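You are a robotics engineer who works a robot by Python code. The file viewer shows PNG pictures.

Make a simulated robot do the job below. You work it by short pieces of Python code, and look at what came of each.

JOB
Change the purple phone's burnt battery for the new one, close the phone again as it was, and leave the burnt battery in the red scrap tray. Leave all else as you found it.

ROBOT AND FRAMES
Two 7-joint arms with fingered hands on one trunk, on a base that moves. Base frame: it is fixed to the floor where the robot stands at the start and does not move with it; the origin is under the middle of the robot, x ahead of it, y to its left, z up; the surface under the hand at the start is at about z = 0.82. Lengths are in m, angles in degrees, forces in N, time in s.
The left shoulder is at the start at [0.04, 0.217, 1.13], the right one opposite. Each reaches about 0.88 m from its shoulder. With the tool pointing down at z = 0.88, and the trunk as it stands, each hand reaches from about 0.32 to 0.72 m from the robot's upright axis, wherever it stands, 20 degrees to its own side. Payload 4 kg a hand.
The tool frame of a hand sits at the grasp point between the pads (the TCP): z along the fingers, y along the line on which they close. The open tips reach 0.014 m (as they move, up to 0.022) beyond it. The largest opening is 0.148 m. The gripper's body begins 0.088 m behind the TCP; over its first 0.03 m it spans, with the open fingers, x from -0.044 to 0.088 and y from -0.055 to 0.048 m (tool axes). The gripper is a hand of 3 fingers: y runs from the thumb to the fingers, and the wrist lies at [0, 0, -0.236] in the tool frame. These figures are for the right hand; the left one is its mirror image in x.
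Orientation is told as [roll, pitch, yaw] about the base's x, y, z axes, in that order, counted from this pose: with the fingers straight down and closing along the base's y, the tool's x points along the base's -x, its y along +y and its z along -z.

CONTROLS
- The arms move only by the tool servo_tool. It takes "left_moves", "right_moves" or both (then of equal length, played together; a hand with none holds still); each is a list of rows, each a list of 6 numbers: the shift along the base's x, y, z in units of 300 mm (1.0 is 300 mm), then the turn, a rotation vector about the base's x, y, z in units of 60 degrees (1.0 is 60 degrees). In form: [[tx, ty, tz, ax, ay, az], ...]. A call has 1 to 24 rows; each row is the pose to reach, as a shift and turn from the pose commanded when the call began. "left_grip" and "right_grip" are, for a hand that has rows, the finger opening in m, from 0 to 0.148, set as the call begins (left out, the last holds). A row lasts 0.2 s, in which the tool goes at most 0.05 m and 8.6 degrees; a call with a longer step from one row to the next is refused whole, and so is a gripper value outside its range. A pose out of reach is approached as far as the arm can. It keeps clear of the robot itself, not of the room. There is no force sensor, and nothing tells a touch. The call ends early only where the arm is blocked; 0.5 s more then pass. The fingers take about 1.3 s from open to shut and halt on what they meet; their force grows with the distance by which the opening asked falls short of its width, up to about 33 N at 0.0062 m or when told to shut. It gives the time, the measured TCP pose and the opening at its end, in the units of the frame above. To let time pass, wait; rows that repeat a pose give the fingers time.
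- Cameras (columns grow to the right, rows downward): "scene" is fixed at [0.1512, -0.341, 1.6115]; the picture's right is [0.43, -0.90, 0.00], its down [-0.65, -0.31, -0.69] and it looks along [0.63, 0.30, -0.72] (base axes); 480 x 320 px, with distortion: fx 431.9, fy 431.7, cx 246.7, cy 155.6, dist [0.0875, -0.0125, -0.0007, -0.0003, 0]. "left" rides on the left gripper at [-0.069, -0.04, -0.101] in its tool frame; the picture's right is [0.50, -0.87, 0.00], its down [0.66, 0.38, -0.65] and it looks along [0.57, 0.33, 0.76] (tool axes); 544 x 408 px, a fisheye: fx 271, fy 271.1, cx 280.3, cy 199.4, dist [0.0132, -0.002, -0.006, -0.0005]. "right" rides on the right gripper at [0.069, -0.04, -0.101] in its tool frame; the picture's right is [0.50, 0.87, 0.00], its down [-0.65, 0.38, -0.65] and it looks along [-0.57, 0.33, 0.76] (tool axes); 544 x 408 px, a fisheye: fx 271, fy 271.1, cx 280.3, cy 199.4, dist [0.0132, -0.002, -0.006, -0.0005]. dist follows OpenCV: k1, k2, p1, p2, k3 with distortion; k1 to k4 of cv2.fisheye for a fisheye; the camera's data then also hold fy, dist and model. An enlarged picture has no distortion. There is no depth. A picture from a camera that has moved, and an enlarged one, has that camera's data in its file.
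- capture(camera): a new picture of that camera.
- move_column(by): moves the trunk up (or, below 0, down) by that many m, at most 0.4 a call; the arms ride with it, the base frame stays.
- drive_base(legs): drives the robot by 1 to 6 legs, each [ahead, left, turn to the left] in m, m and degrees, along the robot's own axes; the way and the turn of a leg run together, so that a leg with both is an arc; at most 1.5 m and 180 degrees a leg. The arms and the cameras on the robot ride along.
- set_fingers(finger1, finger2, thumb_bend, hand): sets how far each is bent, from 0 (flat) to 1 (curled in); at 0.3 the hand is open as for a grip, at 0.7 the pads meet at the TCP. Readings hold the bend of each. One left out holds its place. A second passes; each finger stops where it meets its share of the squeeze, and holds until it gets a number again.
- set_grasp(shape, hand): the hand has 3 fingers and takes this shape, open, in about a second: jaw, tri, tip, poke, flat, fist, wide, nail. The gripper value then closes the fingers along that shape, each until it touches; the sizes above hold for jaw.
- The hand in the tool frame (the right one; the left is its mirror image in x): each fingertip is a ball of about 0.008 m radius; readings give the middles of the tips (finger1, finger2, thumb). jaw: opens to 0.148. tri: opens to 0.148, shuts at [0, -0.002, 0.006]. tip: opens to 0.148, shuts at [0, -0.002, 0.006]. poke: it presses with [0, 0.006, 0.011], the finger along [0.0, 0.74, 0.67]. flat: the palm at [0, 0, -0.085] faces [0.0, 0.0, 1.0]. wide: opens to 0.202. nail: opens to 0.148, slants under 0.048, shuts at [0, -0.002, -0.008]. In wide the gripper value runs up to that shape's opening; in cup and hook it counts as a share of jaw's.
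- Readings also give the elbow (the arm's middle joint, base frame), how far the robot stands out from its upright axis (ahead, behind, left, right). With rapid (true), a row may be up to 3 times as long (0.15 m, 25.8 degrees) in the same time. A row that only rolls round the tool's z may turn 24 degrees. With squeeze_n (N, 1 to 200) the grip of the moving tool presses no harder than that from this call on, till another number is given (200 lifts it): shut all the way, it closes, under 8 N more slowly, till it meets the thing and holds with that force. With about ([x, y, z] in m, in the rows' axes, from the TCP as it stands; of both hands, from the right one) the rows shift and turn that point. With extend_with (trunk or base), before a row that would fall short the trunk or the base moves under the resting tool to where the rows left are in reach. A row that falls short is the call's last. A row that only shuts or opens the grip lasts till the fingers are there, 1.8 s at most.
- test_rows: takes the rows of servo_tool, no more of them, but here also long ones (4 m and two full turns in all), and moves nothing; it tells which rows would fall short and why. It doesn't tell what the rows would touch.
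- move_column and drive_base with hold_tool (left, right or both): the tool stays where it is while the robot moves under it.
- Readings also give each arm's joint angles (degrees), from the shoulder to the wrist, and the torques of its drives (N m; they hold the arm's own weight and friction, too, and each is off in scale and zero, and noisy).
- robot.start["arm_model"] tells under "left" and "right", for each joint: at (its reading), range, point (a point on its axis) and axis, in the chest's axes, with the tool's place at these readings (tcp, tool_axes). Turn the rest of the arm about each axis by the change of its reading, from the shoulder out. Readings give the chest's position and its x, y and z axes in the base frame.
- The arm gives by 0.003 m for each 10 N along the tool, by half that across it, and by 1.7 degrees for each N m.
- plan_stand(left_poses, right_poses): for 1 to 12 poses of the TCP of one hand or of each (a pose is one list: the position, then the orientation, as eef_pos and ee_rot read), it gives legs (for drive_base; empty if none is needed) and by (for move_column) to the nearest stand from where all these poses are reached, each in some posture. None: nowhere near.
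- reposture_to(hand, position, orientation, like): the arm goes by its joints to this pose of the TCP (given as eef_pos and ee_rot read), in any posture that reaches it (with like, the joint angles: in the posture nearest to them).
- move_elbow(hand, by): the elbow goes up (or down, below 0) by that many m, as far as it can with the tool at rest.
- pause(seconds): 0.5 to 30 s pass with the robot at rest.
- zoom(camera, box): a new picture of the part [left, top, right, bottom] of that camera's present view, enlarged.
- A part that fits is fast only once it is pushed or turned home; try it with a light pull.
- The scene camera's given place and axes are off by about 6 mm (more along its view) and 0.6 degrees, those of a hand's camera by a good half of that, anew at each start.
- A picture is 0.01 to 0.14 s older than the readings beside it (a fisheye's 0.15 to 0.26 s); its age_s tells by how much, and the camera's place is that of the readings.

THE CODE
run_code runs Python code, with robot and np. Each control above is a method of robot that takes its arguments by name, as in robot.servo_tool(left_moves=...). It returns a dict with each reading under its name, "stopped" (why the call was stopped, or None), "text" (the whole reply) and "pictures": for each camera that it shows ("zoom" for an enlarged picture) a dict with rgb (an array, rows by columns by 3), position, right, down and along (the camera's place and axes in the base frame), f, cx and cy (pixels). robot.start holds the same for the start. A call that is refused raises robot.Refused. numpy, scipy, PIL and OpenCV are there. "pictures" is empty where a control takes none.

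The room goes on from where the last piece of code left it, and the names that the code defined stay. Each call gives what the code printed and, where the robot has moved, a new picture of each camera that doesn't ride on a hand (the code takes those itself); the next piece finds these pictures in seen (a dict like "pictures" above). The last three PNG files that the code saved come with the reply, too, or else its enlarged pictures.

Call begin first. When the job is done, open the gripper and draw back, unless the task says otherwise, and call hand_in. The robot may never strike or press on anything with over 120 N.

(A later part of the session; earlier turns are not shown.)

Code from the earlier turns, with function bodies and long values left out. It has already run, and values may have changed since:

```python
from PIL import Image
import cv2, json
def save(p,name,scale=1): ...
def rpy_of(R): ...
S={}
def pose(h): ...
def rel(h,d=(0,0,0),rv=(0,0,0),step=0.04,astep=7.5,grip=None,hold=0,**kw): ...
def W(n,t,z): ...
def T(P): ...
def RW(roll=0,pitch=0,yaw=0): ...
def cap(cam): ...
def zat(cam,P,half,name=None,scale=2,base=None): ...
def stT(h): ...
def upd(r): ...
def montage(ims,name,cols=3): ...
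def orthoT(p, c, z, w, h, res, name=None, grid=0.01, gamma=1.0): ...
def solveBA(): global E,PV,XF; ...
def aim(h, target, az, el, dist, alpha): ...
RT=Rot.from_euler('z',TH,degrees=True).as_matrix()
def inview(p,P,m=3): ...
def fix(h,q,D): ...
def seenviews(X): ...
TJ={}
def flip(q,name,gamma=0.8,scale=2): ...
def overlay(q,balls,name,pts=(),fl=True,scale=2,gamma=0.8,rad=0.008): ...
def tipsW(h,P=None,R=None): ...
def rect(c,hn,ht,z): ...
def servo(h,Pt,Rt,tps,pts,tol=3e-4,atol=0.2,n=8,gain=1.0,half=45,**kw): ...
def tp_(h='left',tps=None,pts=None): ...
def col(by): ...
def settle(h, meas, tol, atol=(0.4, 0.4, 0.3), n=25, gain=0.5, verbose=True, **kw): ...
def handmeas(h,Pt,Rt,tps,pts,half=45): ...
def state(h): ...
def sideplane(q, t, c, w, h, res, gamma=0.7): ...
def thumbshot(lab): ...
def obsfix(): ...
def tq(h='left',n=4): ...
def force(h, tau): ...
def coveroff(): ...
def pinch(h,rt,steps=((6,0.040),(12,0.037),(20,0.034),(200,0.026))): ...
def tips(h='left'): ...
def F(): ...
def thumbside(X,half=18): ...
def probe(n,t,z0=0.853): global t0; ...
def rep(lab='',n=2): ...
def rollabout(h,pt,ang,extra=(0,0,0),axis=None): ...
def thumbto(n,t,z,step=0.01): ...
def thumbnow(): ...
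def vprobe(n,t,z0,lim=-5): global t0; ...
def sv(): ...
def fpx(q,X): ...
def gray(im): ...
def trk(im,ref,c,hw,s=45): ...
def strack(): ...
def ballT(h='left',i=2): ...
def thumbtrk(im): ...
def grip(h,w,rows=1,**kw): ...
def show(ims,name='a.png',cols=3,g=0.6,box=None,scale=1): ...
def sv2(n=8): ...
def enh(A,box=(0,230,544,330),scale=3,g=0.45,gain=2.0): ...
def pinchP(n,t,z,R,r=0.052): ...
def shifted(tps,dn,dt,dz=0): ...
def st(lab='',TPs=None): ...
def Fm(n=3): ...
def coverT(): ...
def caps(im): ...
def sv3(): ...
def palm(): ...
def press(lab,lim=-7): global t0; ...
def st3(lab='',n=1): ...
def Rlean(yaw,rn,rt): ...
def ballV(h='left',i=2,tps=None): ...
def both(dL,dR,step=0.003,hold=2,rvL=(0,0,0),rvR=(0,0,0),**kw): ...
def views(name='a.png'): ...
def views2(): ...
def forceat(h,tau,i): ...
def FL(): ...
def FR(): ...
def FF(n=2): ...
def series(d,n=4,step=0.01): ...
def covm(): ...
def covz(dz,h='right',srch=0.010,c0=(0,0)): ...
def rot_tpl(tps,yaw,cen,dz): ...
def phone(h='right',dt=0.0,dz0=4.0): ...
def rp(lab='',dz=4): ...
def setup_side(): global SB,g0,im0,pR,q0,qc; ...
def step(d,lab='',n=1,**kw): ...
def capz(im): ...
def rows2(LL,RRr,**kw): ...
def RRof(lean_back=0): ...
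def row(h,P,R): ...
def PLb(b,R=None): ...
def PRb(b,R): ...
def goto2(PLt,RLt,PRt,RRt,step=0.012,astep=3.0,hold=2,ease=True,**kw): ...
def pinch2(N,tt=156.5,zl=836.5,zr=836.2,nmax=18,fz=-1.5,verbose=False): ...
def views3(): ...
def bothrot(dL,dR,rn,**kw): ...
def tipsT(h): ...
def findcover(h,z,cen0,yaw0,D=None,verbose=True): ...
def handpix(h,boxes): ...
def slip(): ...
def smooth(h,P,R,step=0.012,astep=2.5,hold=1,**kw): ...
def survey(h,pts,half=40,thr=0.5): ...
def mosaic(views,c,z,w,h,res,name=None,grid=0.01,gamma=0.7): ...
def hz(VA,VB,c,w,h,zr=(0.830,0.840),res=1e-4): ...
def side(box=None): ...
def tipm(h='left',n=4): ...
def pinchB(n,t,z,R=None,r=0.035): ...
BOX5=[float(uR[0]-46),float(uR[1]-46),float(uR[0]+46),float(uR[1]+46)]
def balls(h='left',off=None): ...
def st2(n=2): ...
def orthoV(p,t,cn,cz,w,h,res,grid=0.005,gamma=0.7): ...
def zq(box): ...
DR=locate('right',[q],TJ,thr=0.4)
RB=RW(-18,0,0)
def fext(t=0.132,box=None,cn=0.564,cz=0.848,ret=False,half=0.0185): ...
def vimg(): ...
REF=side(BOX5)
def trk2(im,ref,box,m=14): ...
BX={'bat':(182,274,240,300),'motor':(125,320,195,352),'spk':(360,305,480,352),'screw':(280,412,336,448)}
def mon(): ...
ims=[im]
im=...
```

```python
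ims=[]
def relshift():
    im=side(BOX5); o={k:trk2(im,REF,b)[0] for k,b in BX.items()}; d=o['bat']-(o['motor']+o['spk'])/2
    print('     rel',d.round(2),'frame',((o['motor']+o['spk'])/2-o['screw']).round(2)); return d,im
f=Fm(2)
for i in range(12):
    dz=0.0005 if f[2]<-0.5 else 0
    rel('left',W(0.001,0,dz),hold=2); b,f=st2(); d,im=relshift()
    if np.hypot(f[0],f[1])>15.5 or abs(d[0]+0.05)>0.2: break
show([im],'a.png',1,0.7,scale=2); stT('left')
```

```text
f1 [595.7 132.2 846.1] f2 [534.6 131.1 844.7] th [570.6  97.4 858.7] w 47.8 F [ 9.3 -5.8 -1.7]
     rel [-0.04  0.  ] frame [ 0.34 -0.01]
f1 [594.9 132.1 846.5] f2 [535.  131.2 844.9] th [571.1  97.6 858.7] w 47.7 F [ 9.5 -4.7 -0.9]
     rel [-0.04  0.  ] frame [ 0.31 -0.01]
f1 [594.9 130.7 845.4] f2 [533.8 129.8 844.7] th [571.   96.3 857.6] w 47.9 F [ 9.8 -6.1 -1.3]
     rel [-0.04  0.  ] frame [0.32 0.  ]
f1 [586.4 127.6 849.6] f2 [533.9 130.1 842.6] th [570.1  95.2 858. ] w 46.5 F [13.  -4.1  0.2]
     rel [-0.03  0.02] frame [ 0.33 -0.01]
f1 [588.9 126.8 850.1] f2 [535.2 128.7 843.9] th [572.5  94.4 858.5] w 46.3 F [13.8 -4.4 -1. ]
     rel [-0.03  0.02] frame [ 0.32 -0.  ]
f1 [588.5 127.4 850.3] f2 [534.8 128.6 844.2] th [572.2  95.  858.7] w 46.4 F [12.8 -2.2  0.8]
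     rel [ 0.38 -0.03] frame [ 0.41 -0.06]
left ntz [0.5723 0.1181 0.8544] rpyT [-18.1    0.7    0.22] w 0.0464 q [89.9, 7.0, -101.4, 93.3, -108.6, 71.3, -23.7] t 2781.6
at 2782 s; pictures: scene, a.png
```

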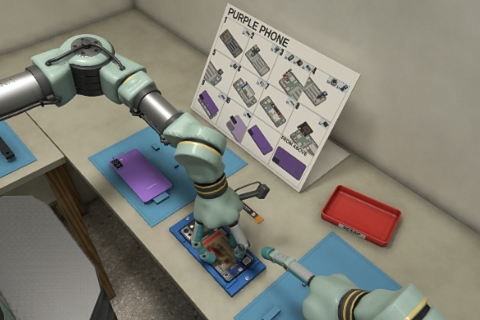

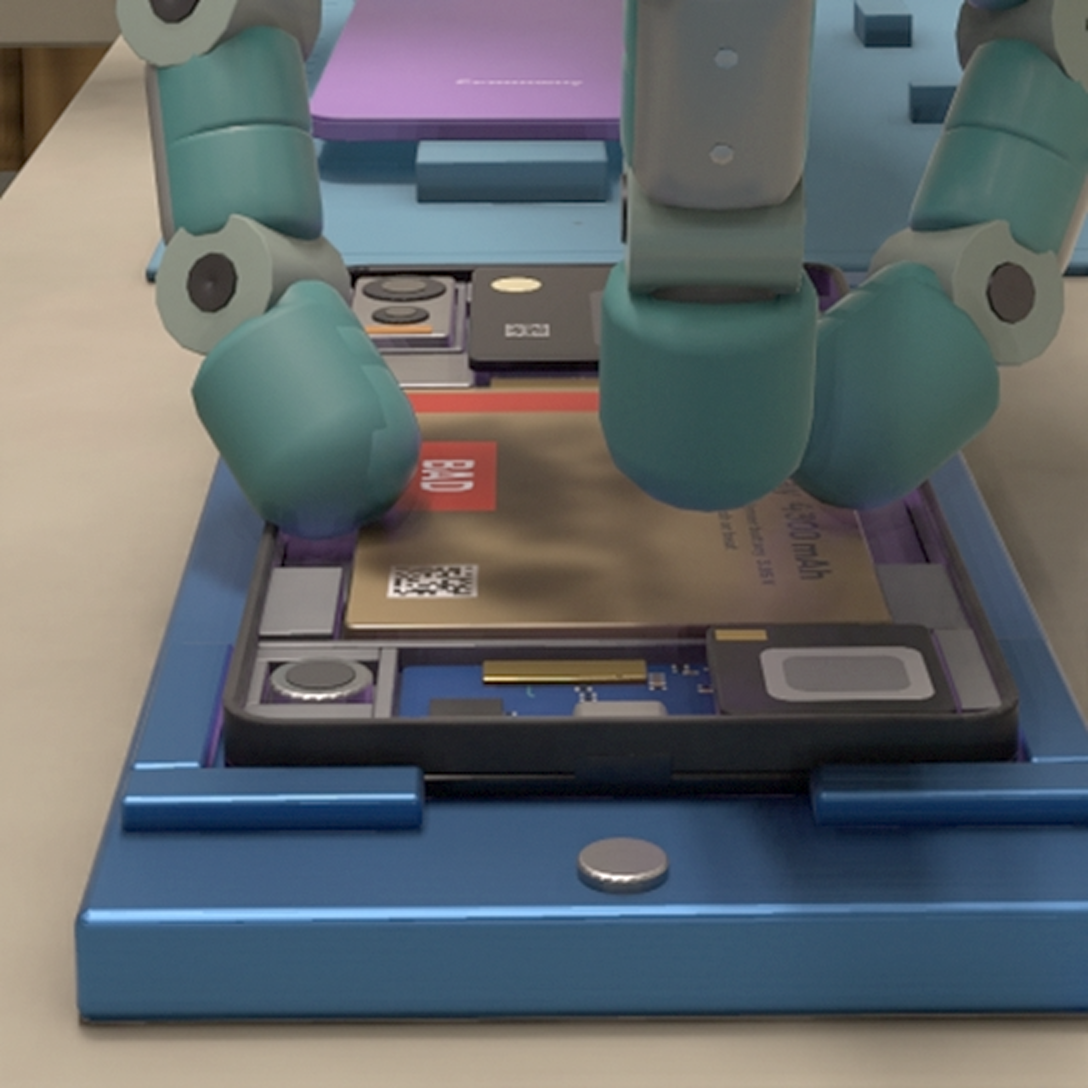

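```python
for i in range(5):
    rel('left',W(-0.002,0,0.0003),step=0.001,hold=1); b,f=st2(1)
    if f[0]<3: break
grip('left',0.059,rows=3); st2(1); rel('left',W(-0.002,0.001,0.005),step=0.002,hold=2); st2(1); relshift()
ok,ex=settle('left',handmeas('left',pinchB(0.5643,0.134,0.851,r=0.037),RB,TJ,[XF[1],XF[2]]),np.array([0.0005,0.0012,0.0008]),n=10)
Pl,Rl=ex[0],ex[1]; offL=T(Pl)-T(pose('left')[0]); t0=tq('left',3).mean(0); st2(); print(np.round(fext(),1)); relshift()
Image.fromarray(vimg()).save('a.png')
```

```text
f1 [595.9 130.  844.6] f2 [535.2 129.3 843.4] th [571.   86.9 858.9] w 46.0 F [11.6 -1.2 -0.6]
f1 [594.9 128.9 843. ] f2 [535.8 130.1 843.6] th [566.3  86.9 858.4] w 45.6 F [18.1 -0.4 -1.7]
f1 [595.  127.8 843.7] f2 [536.8 127.3 844.8] th [565.8  84.2 859.4] w 45.1 F [15.5  0.2 -1.1]
f1 [593.6 128.1 842.8] f2 [535.  129.6 843.4] th [565.3  85.4 858.6] w 45.5 F [10.3  2.2  2. ]
f1 [594.6 128.8 843.9] f2 [535.4 129.3 844.4] th [566.3  86.  859.6] w 45.5 F [7.5 2.1 1.6]
f1 [594.1 131.  847. ] f2 [534.6 131.7 847.3] th [565.4  77.8 864. ] w 57.8 F [6.5 6.4 1.3]
f1 [597.6 134.5 849.3] f2 [534.4 134.7 849.3] th [565.4  81.4 866.4] w 58.7 F [-0.   0.8  1.2]
     rel [-2.01  2.16] frame [-0.71  0.29]
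0 err [ 0.25 -2.52  0.88] [ 0.03 -0.27  0.24] 
3 err [ 0.37 -0.65  0.23] [ 0.29  0.15 -0.24] OK
f1 [595.7 134.8 850.8] f2 [532.5 134.5 850.4] th [563.9  81.4 868. ] w 58.7 F [-0.1 -0.2 -0.6]
[541.4 590.6 849.6 853.1]
     rel [-2.1   2.24] frame [-0.75  0.32]
at 2802 s; pictures: scene, a.png
```

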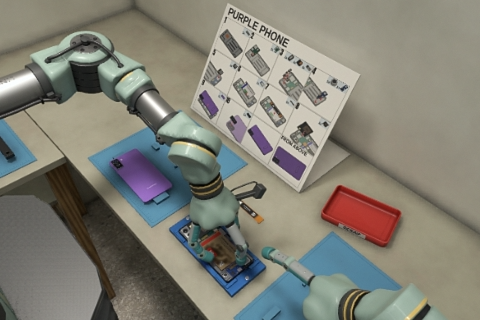

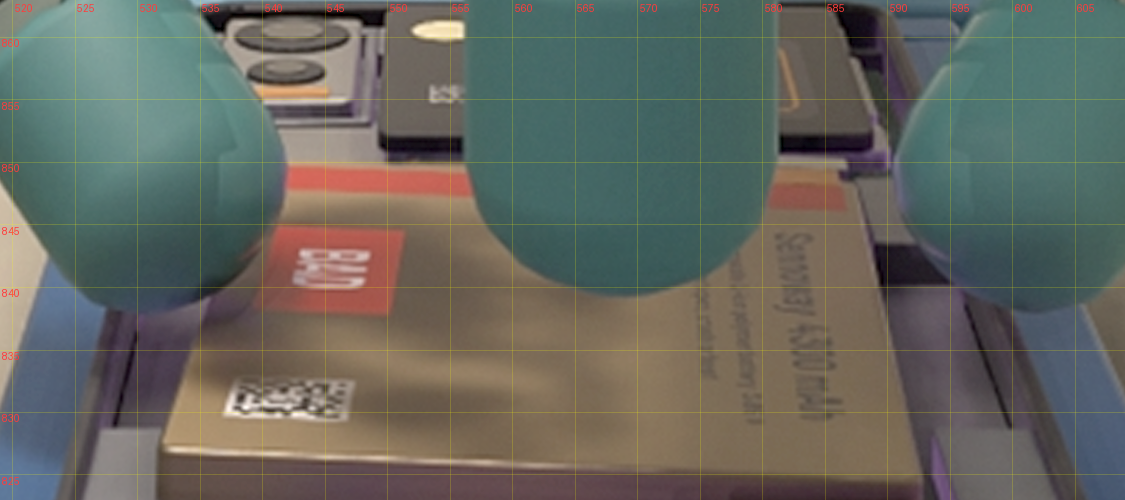

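```python
V=survey('left',[W(n,t,0.838) for n in (0.540,0.585) for t in (0.105,0.14,0.175)])
mosaic([V[0]]+V[1],(0.563,0.138),0.8385,0.13,0.085,1.2e-4,'a.png')
show([side(BOX5)],'b.png',1,0.7,scale=2)
```

```text
locate left [('SR', 0.78)] rms mm 0.011
at 2802 s; pictures: a.png, b.png
```

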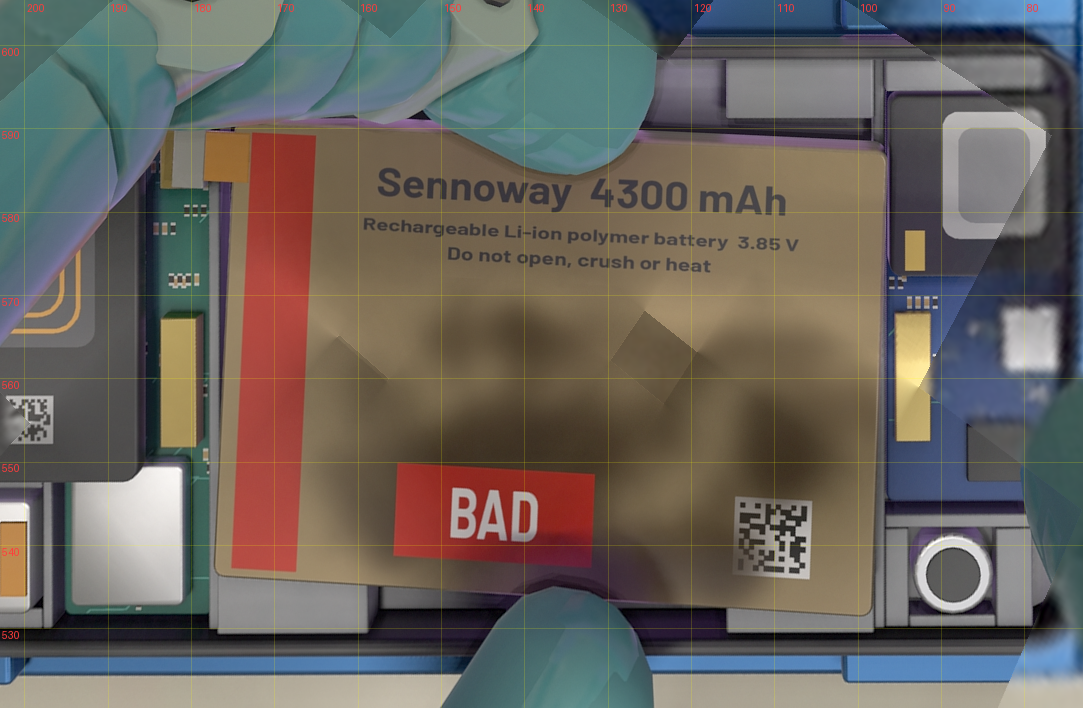

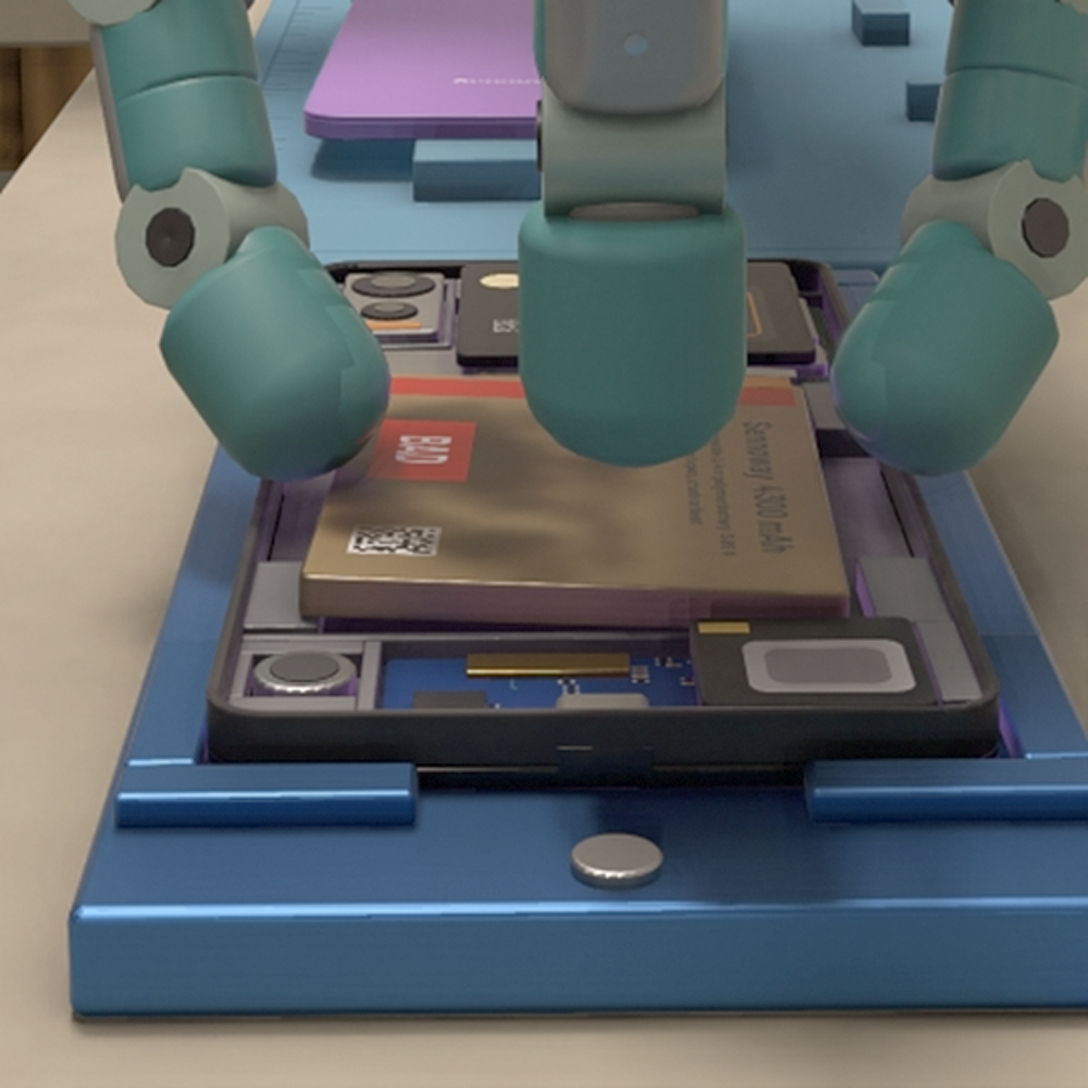

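```python
grip('left',0.064,rows=3)
RB2=RW(-18,0,-2)
ok,ex=settle('left',handmeas('left',pinchB(0.5615,0.138,0.8495,RB2,r=0.040),RB2,TJ,[XF[1],XF[2]]),np.array([0.0007,0.0012,0.0008]),n=8)
Pl,Rl=ex[0],ex[1]; offL=T(Pl)-T(pose('left')[0]); t0=tq('left',3).mean(0); b,f=st2(); print(np.round(fext(t=0.137),1))
for i in range(7):
    a,bb,zl,zr=fext(t=0.137); e=562.3-(a+bb)/2
    rel('left',W(np.clip(e*0.5,-0.7,0.7)/1000,0,-0.001),hold=2); b,f=st2(2); print('   ext',np.round(fext(t=0.137),1))
    if f[2]<-1.5 or b[:2,2].mean()<845.2: break
Image.fromarray(vimg()).save('a.png')
```

```text
0 err [-3.07  2.05 -0.8 ] [ 0.29  0.15 -2.24] 
2 err [-0.38  1.03  0.02] [ 0.29 -0.   -0.28] OK
f1 [596.3 135.6 849.3] f2 [527.8 138.6 848.9] th [559.5  79.7 868. ] w 63.2 F [ 0.2 -0.1 -0.2]
[537.5 590.5 850.9 852. ]
f1 [596.1 134.7 850.1] f2 [527.5 137.7 849.8] th [559.3  78.8 868.9] w 63.2 F [-0.   0.1 -0.3]
   ext [537.1 590.5 850.8 851.4]
f1 [595.2 134.3 848.7] f2 [526.7 137.3 848.3] th [558.4  78.4 867.4] w 63.2 F [ 0.1 -0.2 -0.3]
   ext [536.  589.7 849.9 849.1]
f1 [595.3 134.4 848.7] f2 [526.8 137.4 848.3] th [558.5  78.5 867.4] w 63.2 F [-0.1  0.1  0.2]
   ext [536.1 589.7 850.1 849.2]
f1 [594.  135.3 846.1] f2 [525.4 138.3 845.8] th [557.2  79.4 864.9] w 63.0 F [-0.5 -0.1 -0.6]
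   ext [535.2 588.8 848.6 847.6]
f1 [595.4 134.4 846.6] f2 [526.4 136.7 846.9] th [558.8  78.4 865.4] w 63.8 F [-0.5 -0.6 -2.9]
   ext [535.3 589.6 848.3 847.9]
at 2816 s; pictures: scene, a.png
```

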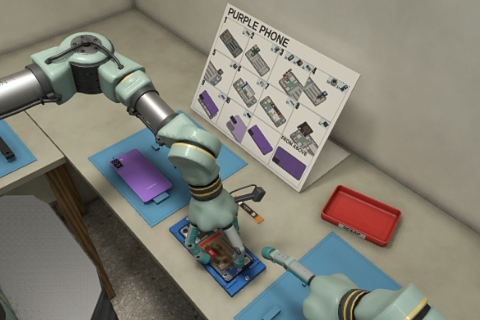

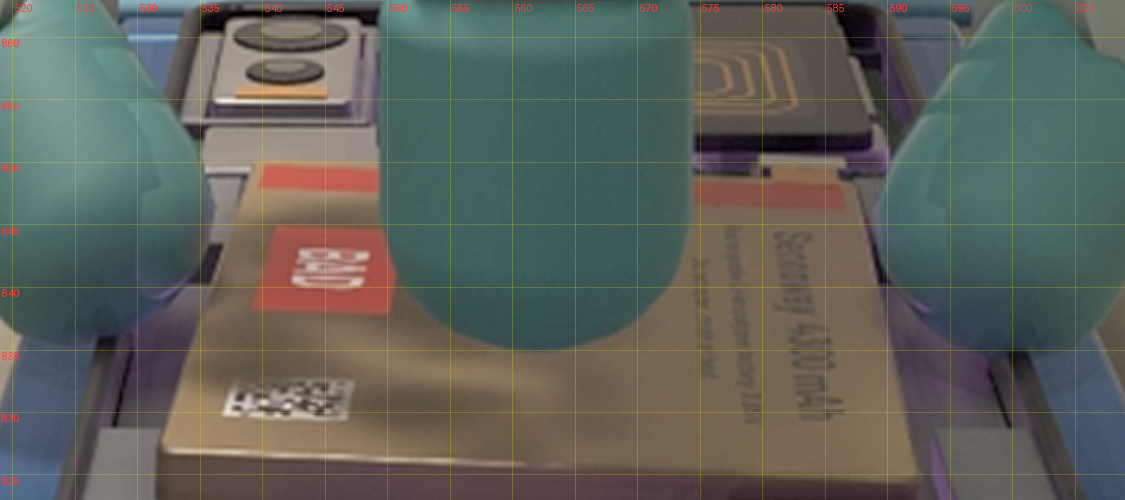

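```python
grip('left',0.058,rows=3,squeeze_n=8); b,f=st2(2); print('   ext',np.round(fext(t=0.137),1)); ims=[vimg()]
for i in range(3):
    if b[:2,2].mean()<845.2 or f[2]<-2: break
    rel('left',W(0,0,-0.0008),hold=2); b,f=st2(2); print('   ext',np.round(fext(t=0.137),1))
grip('left',0.046,rows=3,squeeze_n=8); b,f=st2(2); print('   ext',np.round(fext(t=0.137),1)); ims.append(vimg())
rel('left',W(0,0.001,0.005),step=0.0015,hold=2); b,f=st2(2); print('   ext',np.round(fext(t=0.137,cz=0.852),1))
montage(ims,'a.png',1); show([side(BOX5)],'b.png',1,0.7,scale=2)
```

```text
f1 [593.7 132.7 845.1] f2 [528.6 135.2 844.8] th [558.8  81.3 862.1] w 58.1 F [0.3 0.3 0.4]
   ext [537.5 587.3 848.1 845.7]
f1 [590.2 133.6 846.4] f2 [530.2 132.4 847.7] th [559.7  88.5 861.6] w 48.4 F [-0.5 -2.8 -2.7]
   ext [539.7 585.5 847.7 845.9]
f1 [589.5 132.3 851.5] f2 [529.6 134.1 849.6] th [559.3  89.5 865. ] w 47.1 F [ 0.1 -0.1  0. ]
   ext [545.4 582.6 864.2 859.7]
at 2825 s; pictures: scene, a.png, b.png
```

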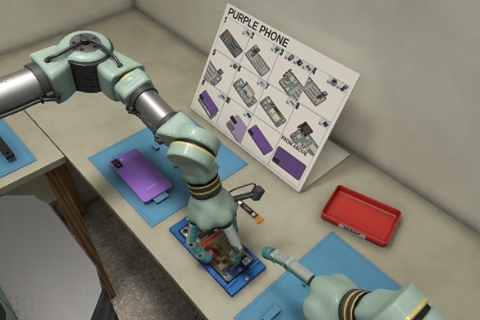

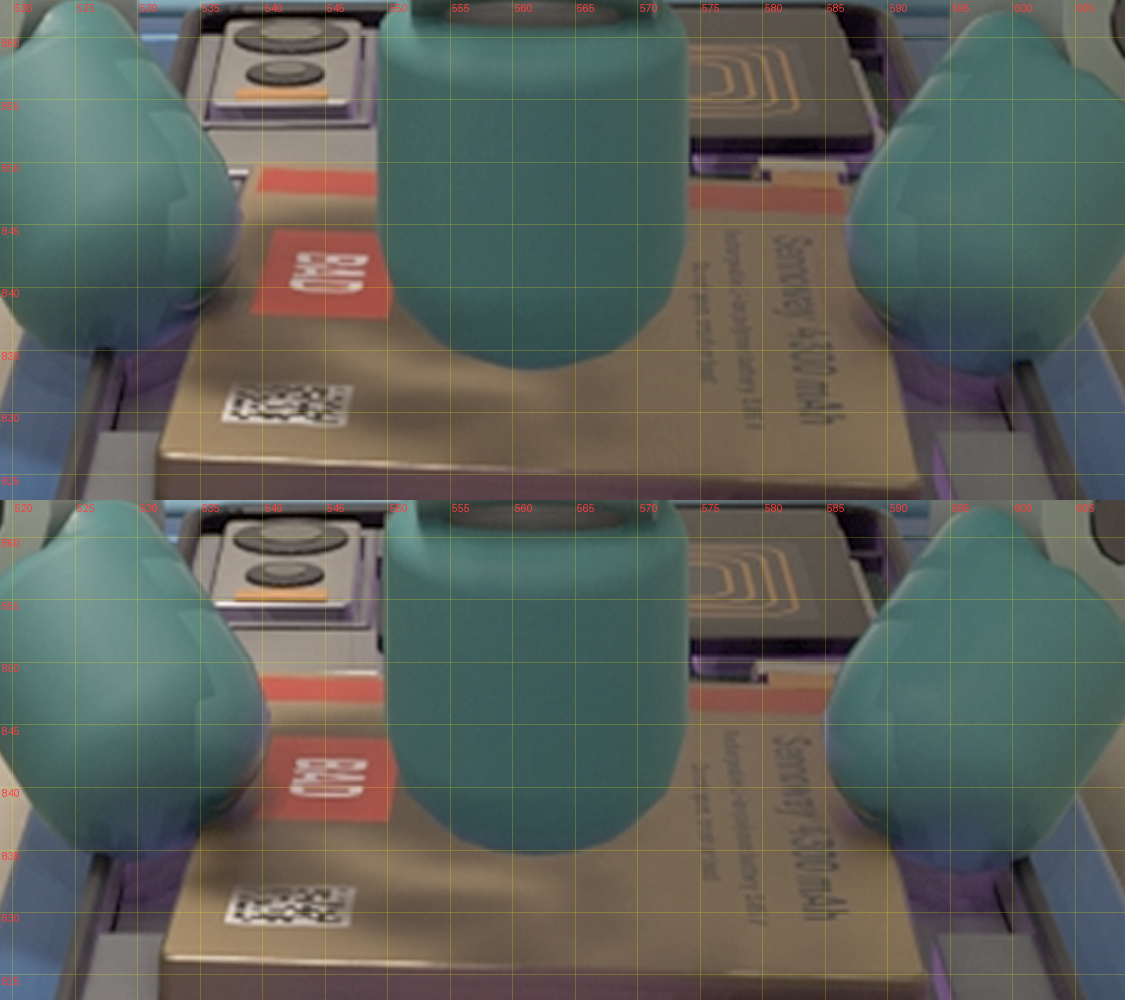

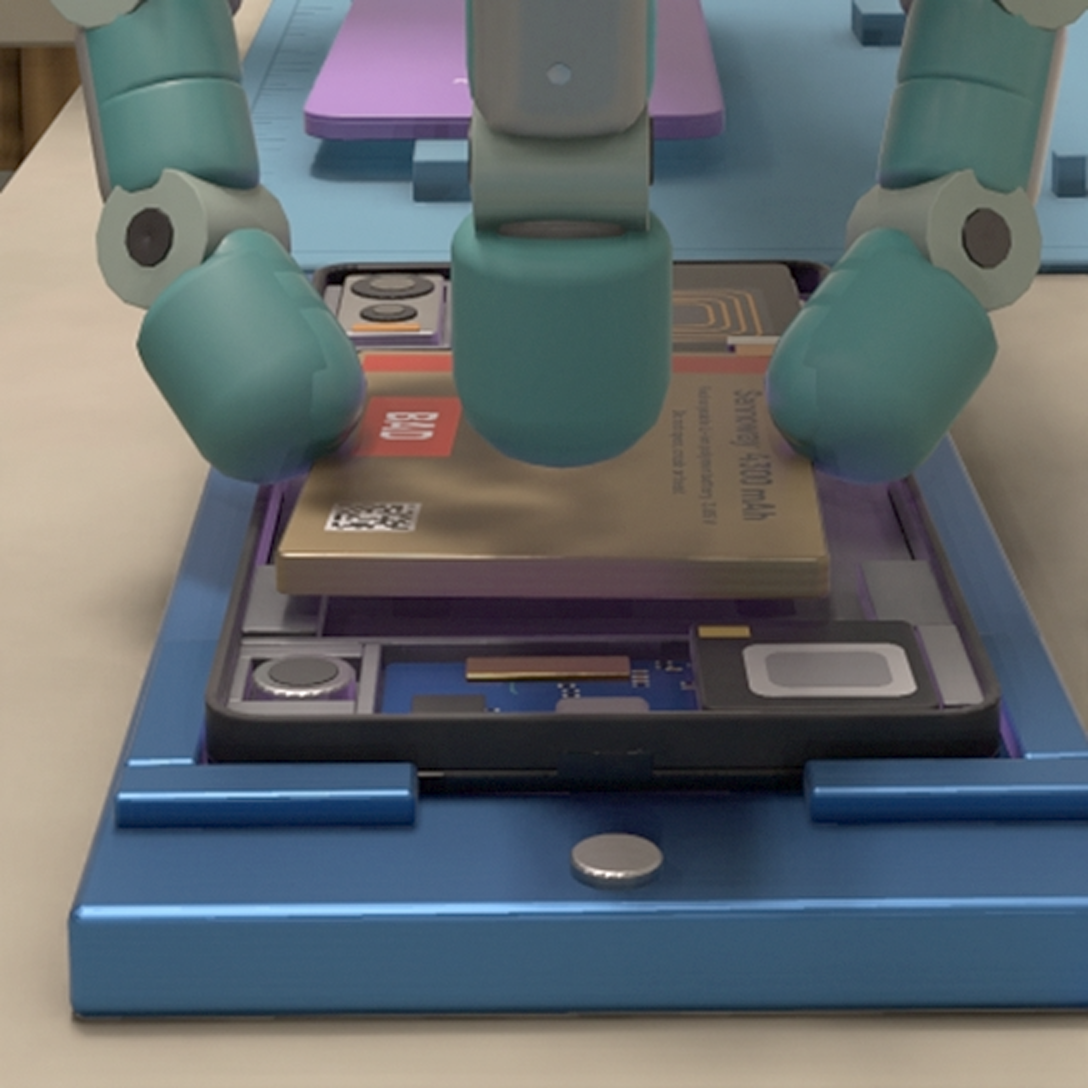

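```python
REFb=side(BOX5)
BXb={'qr':(158,246,215,270),'txt':(345,190,392,265),'f2':(48,95,110,160),'screw':(280,412,336,448)}
upd(robot.pause(seconds=10)); im=side(BOX5)
print({k:trk2(im,REFb,b)[0].round(2).tolist() for k,b in BXb.items()})
print({k:v for k,v in S.items() if k!='text' and not k.startswith('left_') and not k.startswith('right_')})
sc=cap('scene'); q=zat('scene',W(0.84,-0.01,0.83),60,base=sc)
orthoT(fix('scene',q,np.zeros(6)) if 'scene' in E else q,(0.84,-0.01),0.822,0.24,0.2,3e-4,'a.png')
def P6(P,R): return [float(x) for x in list(P)+list(rpy_of(R))]
for yaw,roll in ((0,-18),(60,-18),(90,-18)):
    R=RW(roll,0,yaw); P=pinchP(0.838,-0.01,0.836,R,0.034)
    r=robot.plan_stand(left_poses=[P6(P,R),P6(P+W(0,0,0.05),R)]); print(yaw,r['text'][:300])
```

```text
{'qr': [1.15, -0.98], 'txt': [0.48, -0.78], 'f2': [0.7, -0.27], 'screw': [0.0, 0.0]}
{'stopped': None, 'time': 2834.7, "right joints allow a turn about the tool's z of": [140.0, -200.0], 'trunk travel left (down, up)': [-0.317, 0.189], 'robot x, y, heading': [0.1966, 0.1701, -21.4], 'stands out': [0.535, 0.276, 0.292, 0.626], 'chest position': [0.2006, 0.1666, 1.142], 'chest axes': [[0.929, -0.3701, -0.0043], [0.3701, 0.929, 0.0021], [0.0033, -0.0035, 1.0]], "left joints allow a turn about the tool's z of": [150.0, -230.0], 'right hand out of reach, approached as far as the arm can': 'row 1 (row 1: joint 4 at its end (1 is at the shoulder); short by 0.028 m and 6.0 degrees)'}
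0 legs: [[0.075, -0.225, 0.0], [0.0, 0.0, -30.0]]
by: 0.0
60 legs: [[0.15, -0.225, 0.0]]
by: -0.1
90 legs: [[0.075, -0.15, 0.0], [0.0, 0.0, -30.0]]
by: 0.0
at 2835 s; pictures: scene, a.png
```

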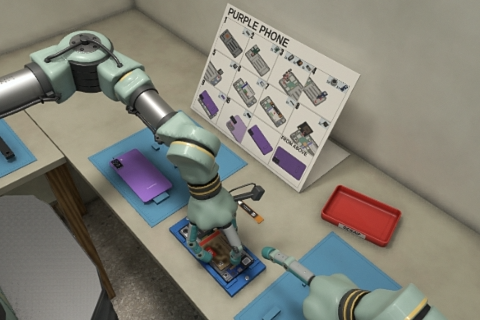

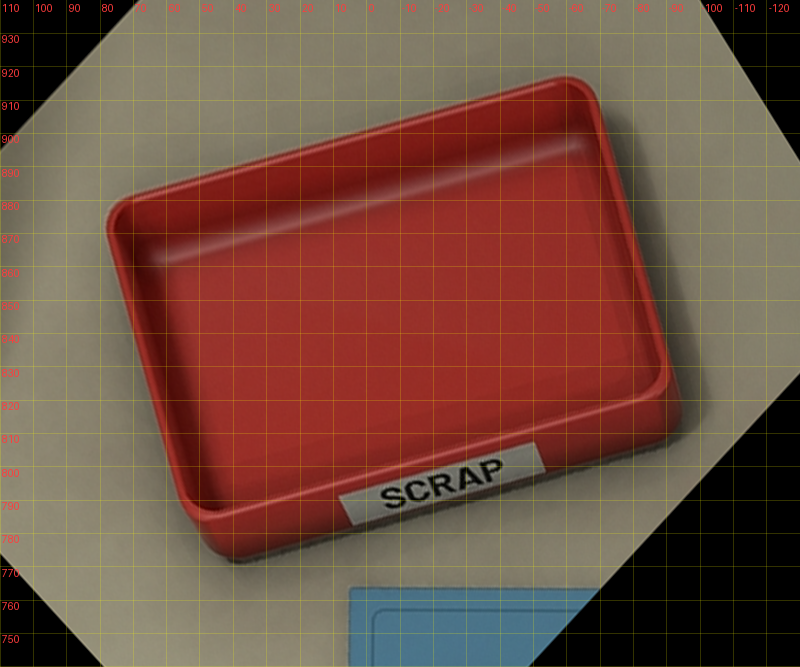

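```python
BXb={'qr':(158,246,215,270),'txt':(345,190,392,265),'bad':(185,195,235,232),'f2':(48,95,110,160),'f1':(440,95,525,160),'screw':(280,412,336,448)}
def crp(T_=4):
    a=side(BOX5); upd(robot.pause(seconds=T_)); im=side(BOX5)
    print({k:trk2(im,a,b)[0].round(2).tolist() for k,b in BXb.items()},S['left_grip_width']); return im
crp(); im=crp()
show([REFb,im],'a.png',2,0.7,scale=1.5)
```

```text
{'qr': [-0.04, 0.04], 'txt': [-0.02, 0.0], 'bad': [-0.04, -0.01], 'f2': [-0.07, 0.01], 'f1': [-0.01, -0.01], 'screw': [0.0, 0.0]} 0.0474
{'qr': [0.01, 0.02], 'txt': [0.05, 0.04], 'bad': [0.04, 0.02], 'f2': [0.03, 0.02], 'f1': [0.06, 0.02], 'screw': [0.01, 0.01]} 0.0474
at 2843 s; pictures: scene, a.png
```

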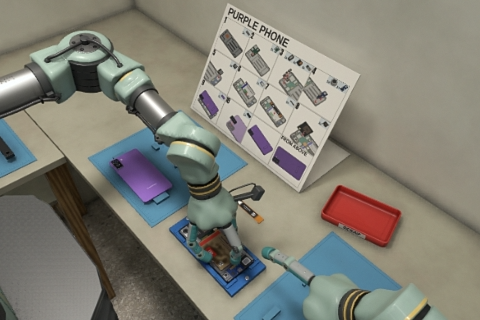

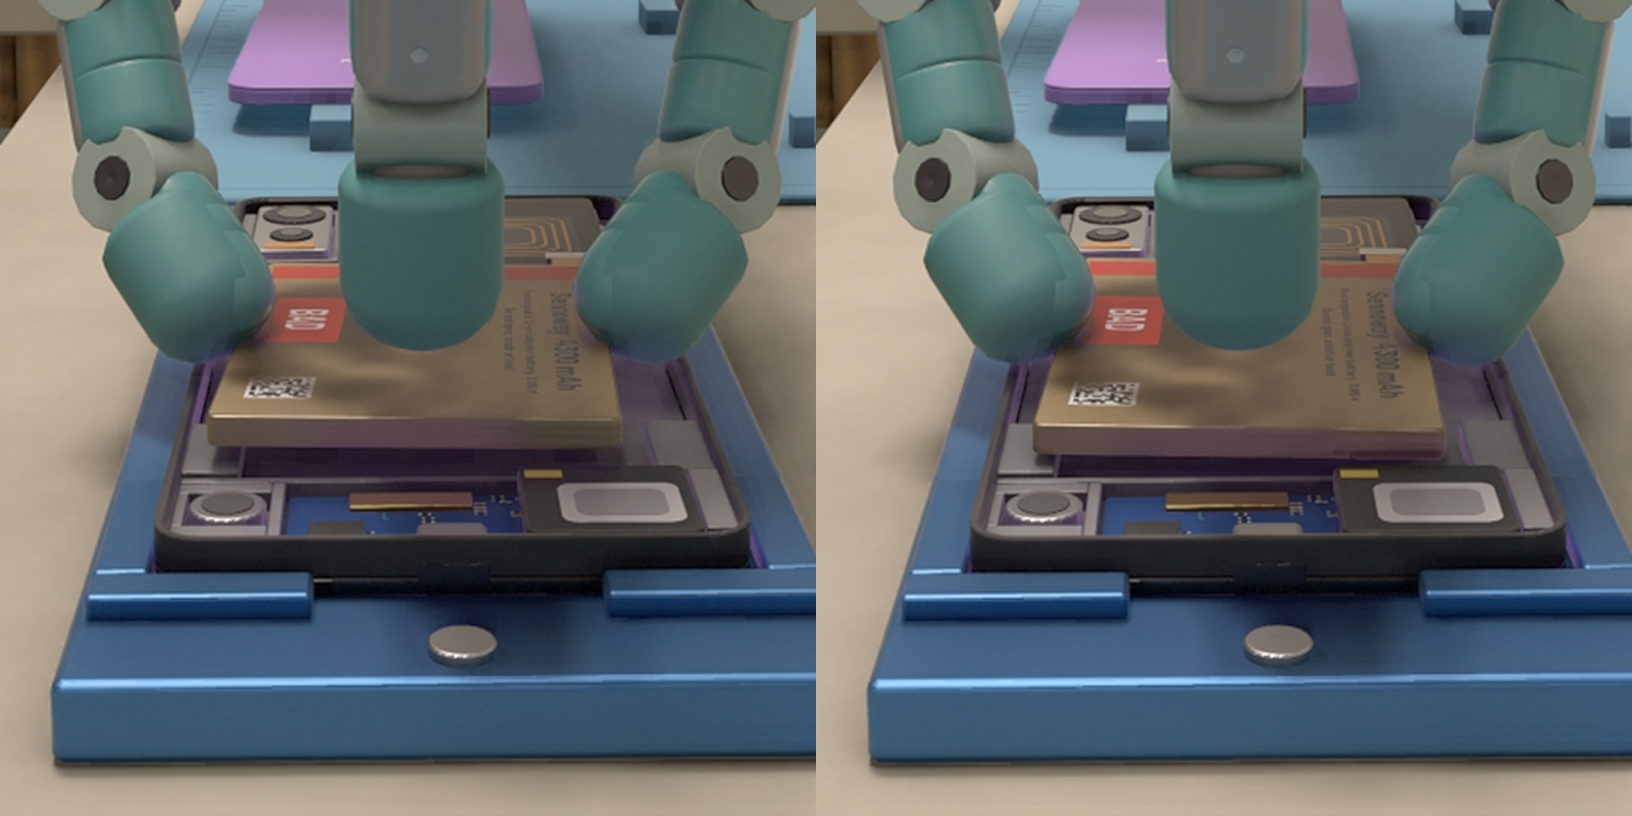

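```python
ims=[]
rel('left',W(0,0,0.006),step=0.002,hold=2); ims.append(side(BOX5))
rel('left',W(0,0,0.006),step=0.002,hold=2); ims.append(side(BOX5))
upd(robot.pause(seconds=5)); ims.append(side(BOX5)); st2(1)
show(ims,'a.png',3,0.7)
```

```text
f1 [588.6 133.5 861.3] f2 [529.  135.2 861.1] th [557.8  89.8 876.6] w 47.1 F [0.3 0.2 0.5]
at 2850 s; pictures: scene, a.png
```

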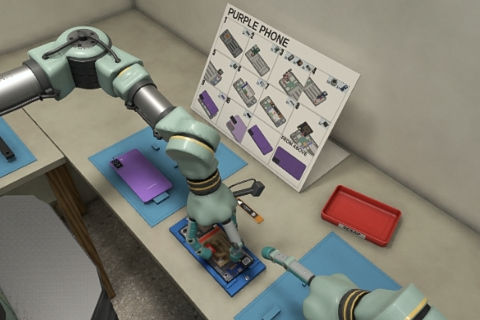

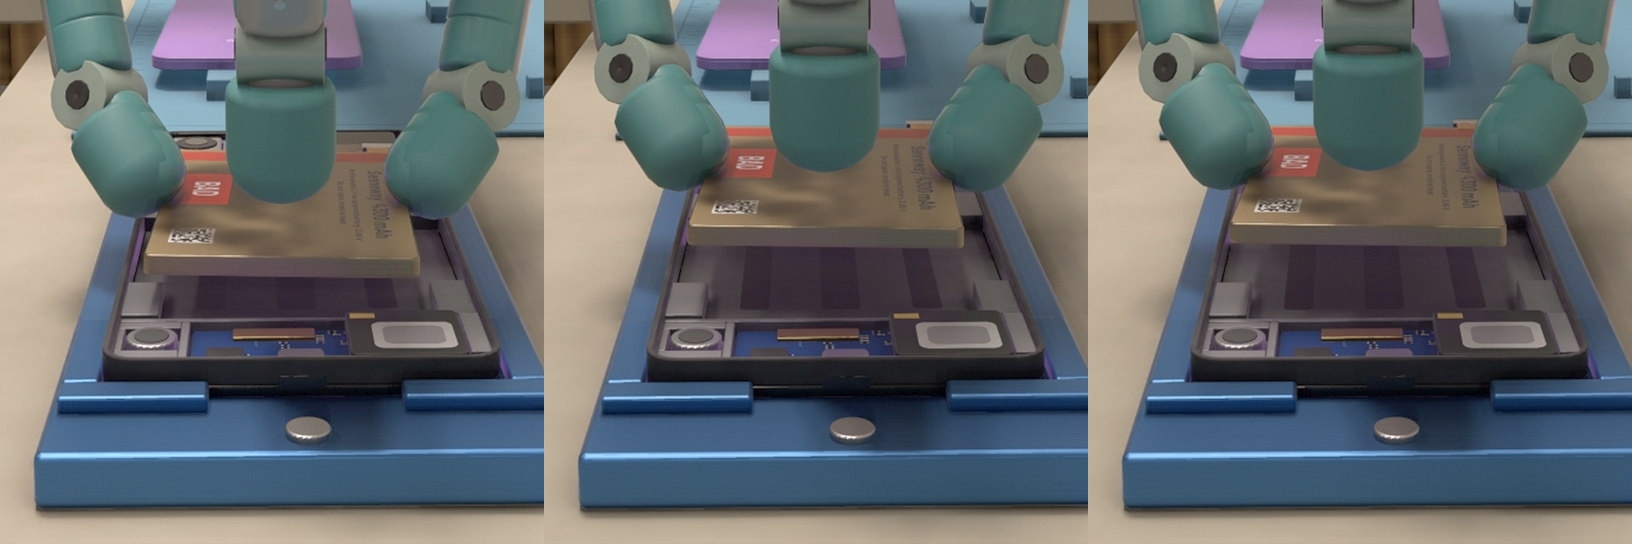

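```python
OBS_R2=pose('right')
smooth('left',pose('left')[0]+W(0,0,0.018),pose('left')[1],step=0.005)
print(S['right_joint angles'])
smooth('right',W(0.56,-0.10,0.99),OBS_R2[1],step=0.025,astep=6)
Pv,Rv=aim('right',W(0.838,-0.013,0.825),10,55,0.26,25); print(T(Pv),rpy_of(RT.T@Rv))
r=robot.test_rows(right_moves=[row('right',Pv,Rv)]); print(r['text'][:600])
```

```text
[68.7, 71.2, -69.3, 100.9, -82.6, 85.9, 28.1]
[ 0.7857 -0.0221  0.9524] [  5.0385  -8.6491 -20.382 ]
every row is in reach
right fingertips at the last pose, as now bent (base frame): [[0.697, -0.235, 0.938], [0.802, -0.328, 0.96], [0.669, -0.374, 0.939]]
at 2854 s; pictures: scene
```

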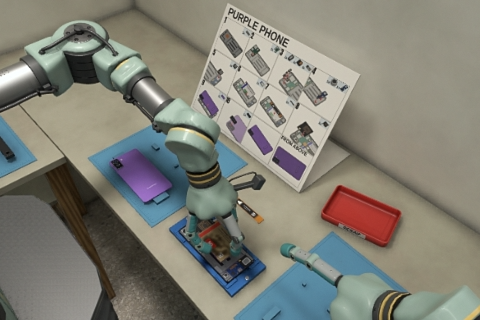

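```python
smooth('right',Pv+W(-0.03,-0.04,0.02),Rv,step=0.025,astep=6); upd(robot.pause(seconds=0.5))
TP=[W(0.838+a,-0.013+b,0.832) for a,b in ((0,0),(-0.06,0.05),(-0.025,-0.08),(0.03,0.06),(0.06,-0.06))]
def vw(h,pts,half=50):
    p=cap(h); return [fix(h,p,np.zeros(6))]+[fix(h,zat(h,X,half,base=p),np.zeros(6)) for X in pts if inview(p,X,8)]
VT1=vw('right',TP)
Pv2,Rv2=aim('right',W(0.838,-0.013,0.825),15,35,0.28,25); print(T(Pv2))
smooth('right',Pv2+W(0,0,0.01),Rv2,step=0.025,astep=6); upd(robot.pause(seconds=0.5))
VT2=vw('right',TP)
ims=[mosaic(V_,(0.838,-0.013),z,0.22,0.17,3e-4) for z in (0.822,0.841) for V_ in (VT1,VT2)]
montage(ims,'a.png',2); save(VT2[0],'b.png',2)
```

```text
[ 0.7319 -0.0413  0.938 ]
at 2860 s; pictures: scene, a.png, b.png
```

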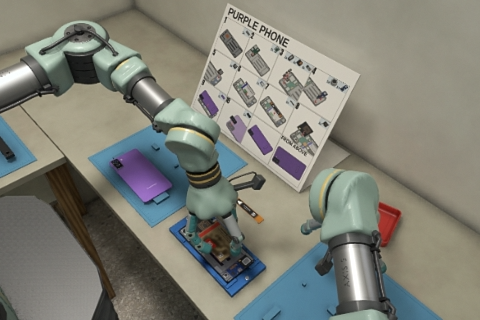

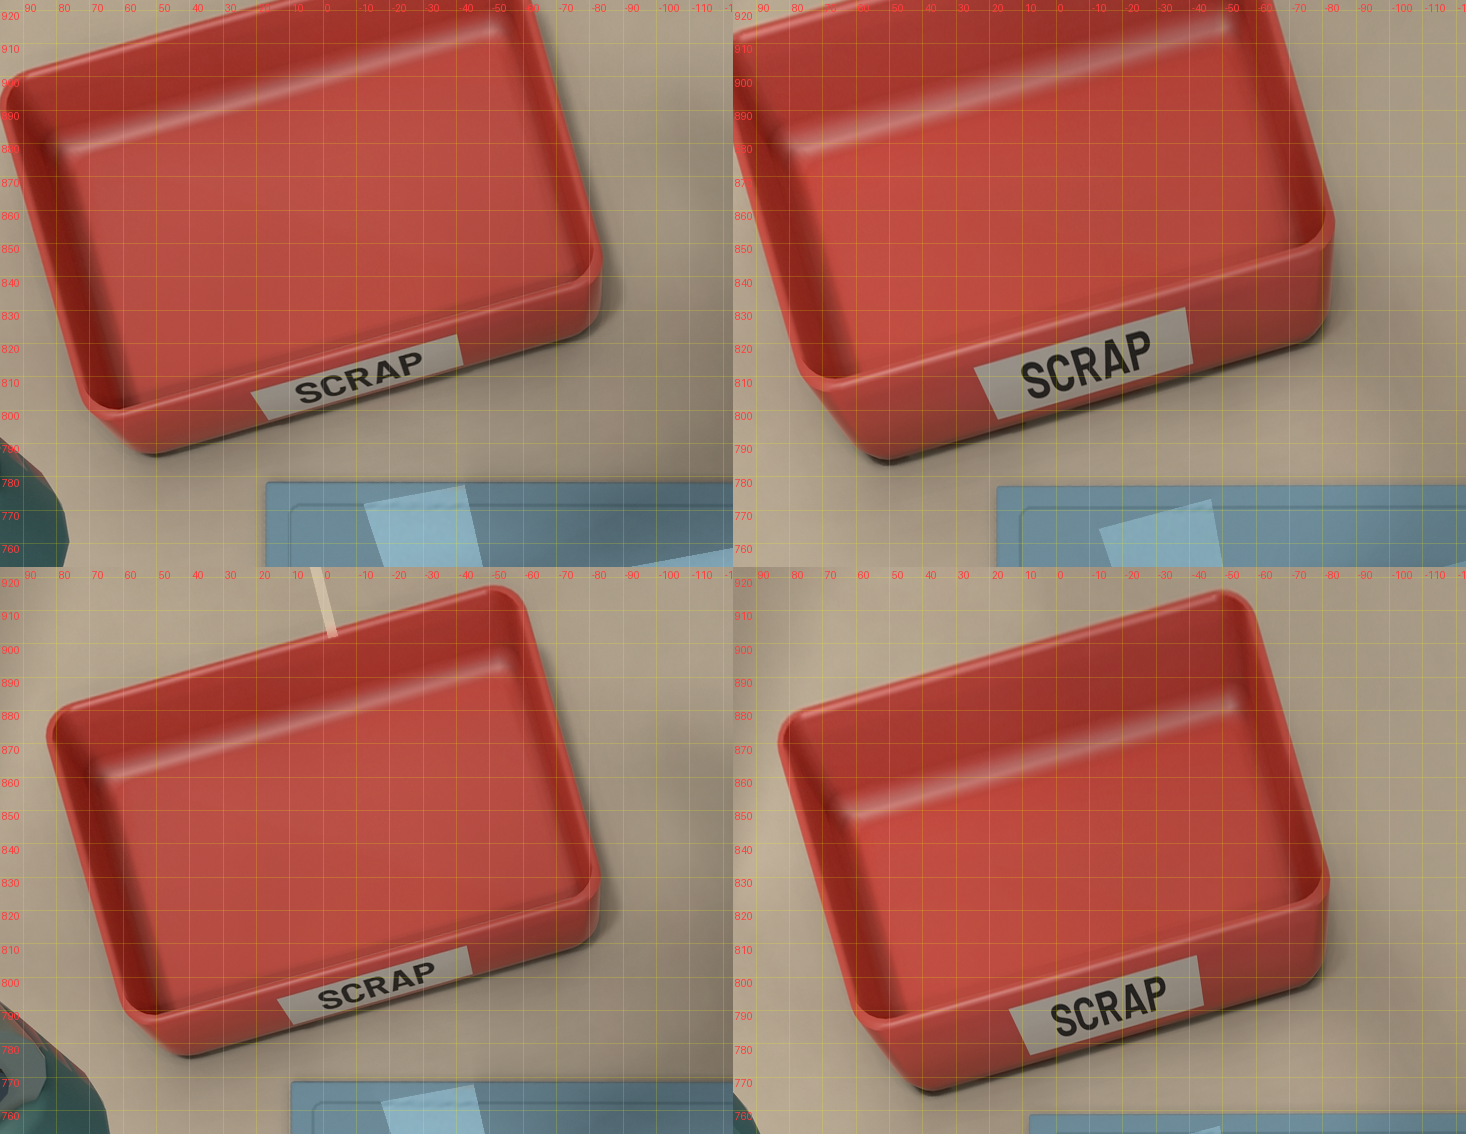

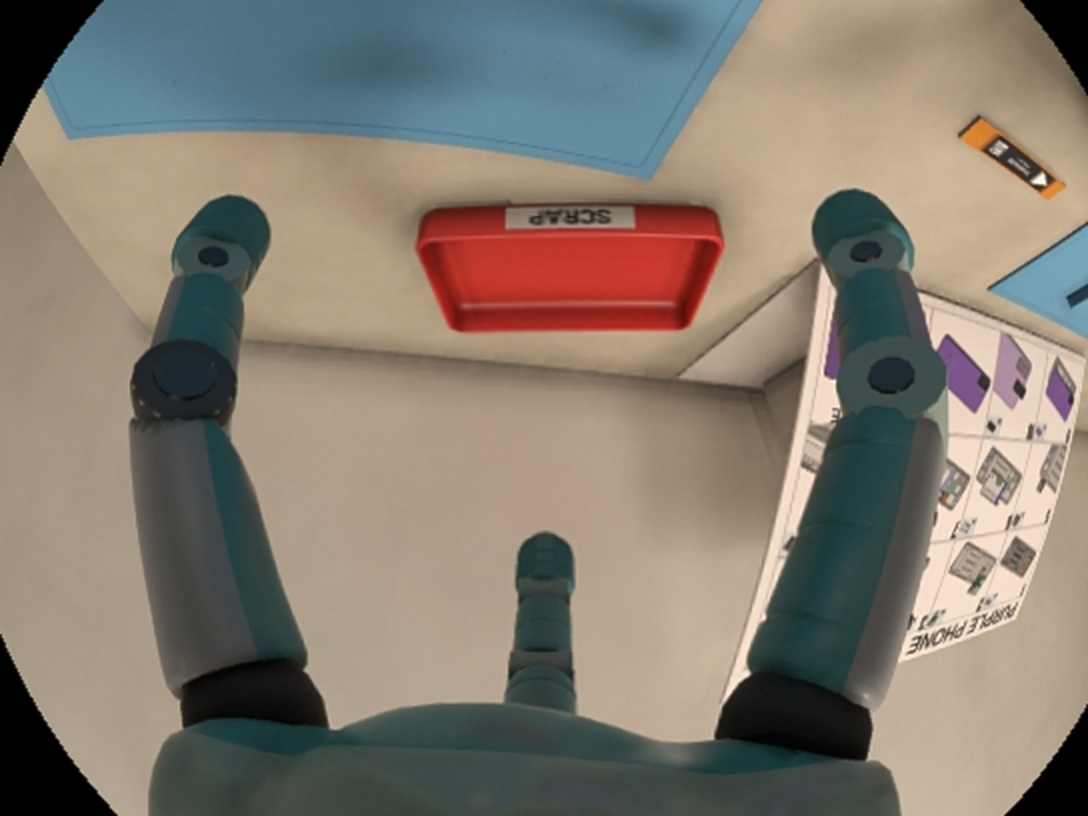

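```python
Rd=RW(0,0,-30); 
smooth('right',W(0.60,-0.12,0.99),Rv2,step=0.03,astep=6)
Pv3,Rv3=aim('right',W(0.44,-0.05,0.50),-30,80,0.58,35); print(T(Pv3),rpy_of(RT.T@Rv3))
r=robot.test_rows(right_moves=[row('right',Pv3,Rv3)]); print(r['text'][:400])
if 'every row' in r['text']:
    smooth('right',Pv3,Rv3,step=0.03,astep=6); upd(robot.pause(seconds=0.5))
    p=cap('right'); save(p,'a.png',2)
    montage([orthoT(p,(0.35,-0.05),z,1.4,1.0,2e-3,grid=0.1,gamma=0.5) for z in (0.0,0.25)],'b.png',2)
```

```text
[ 0.3785 -0.0143  0.9459] [-13.1245  21.4689 -62.4993]
every row is in reach
right fingertips at the last pose, as now bent (base frame): [[0.377, -0.078, 0.957], [0.39, -0.21, 0.905], [0.266, -0.166, 0.958]]
at 2865 s; pictures: scene, a.png, b.png
```

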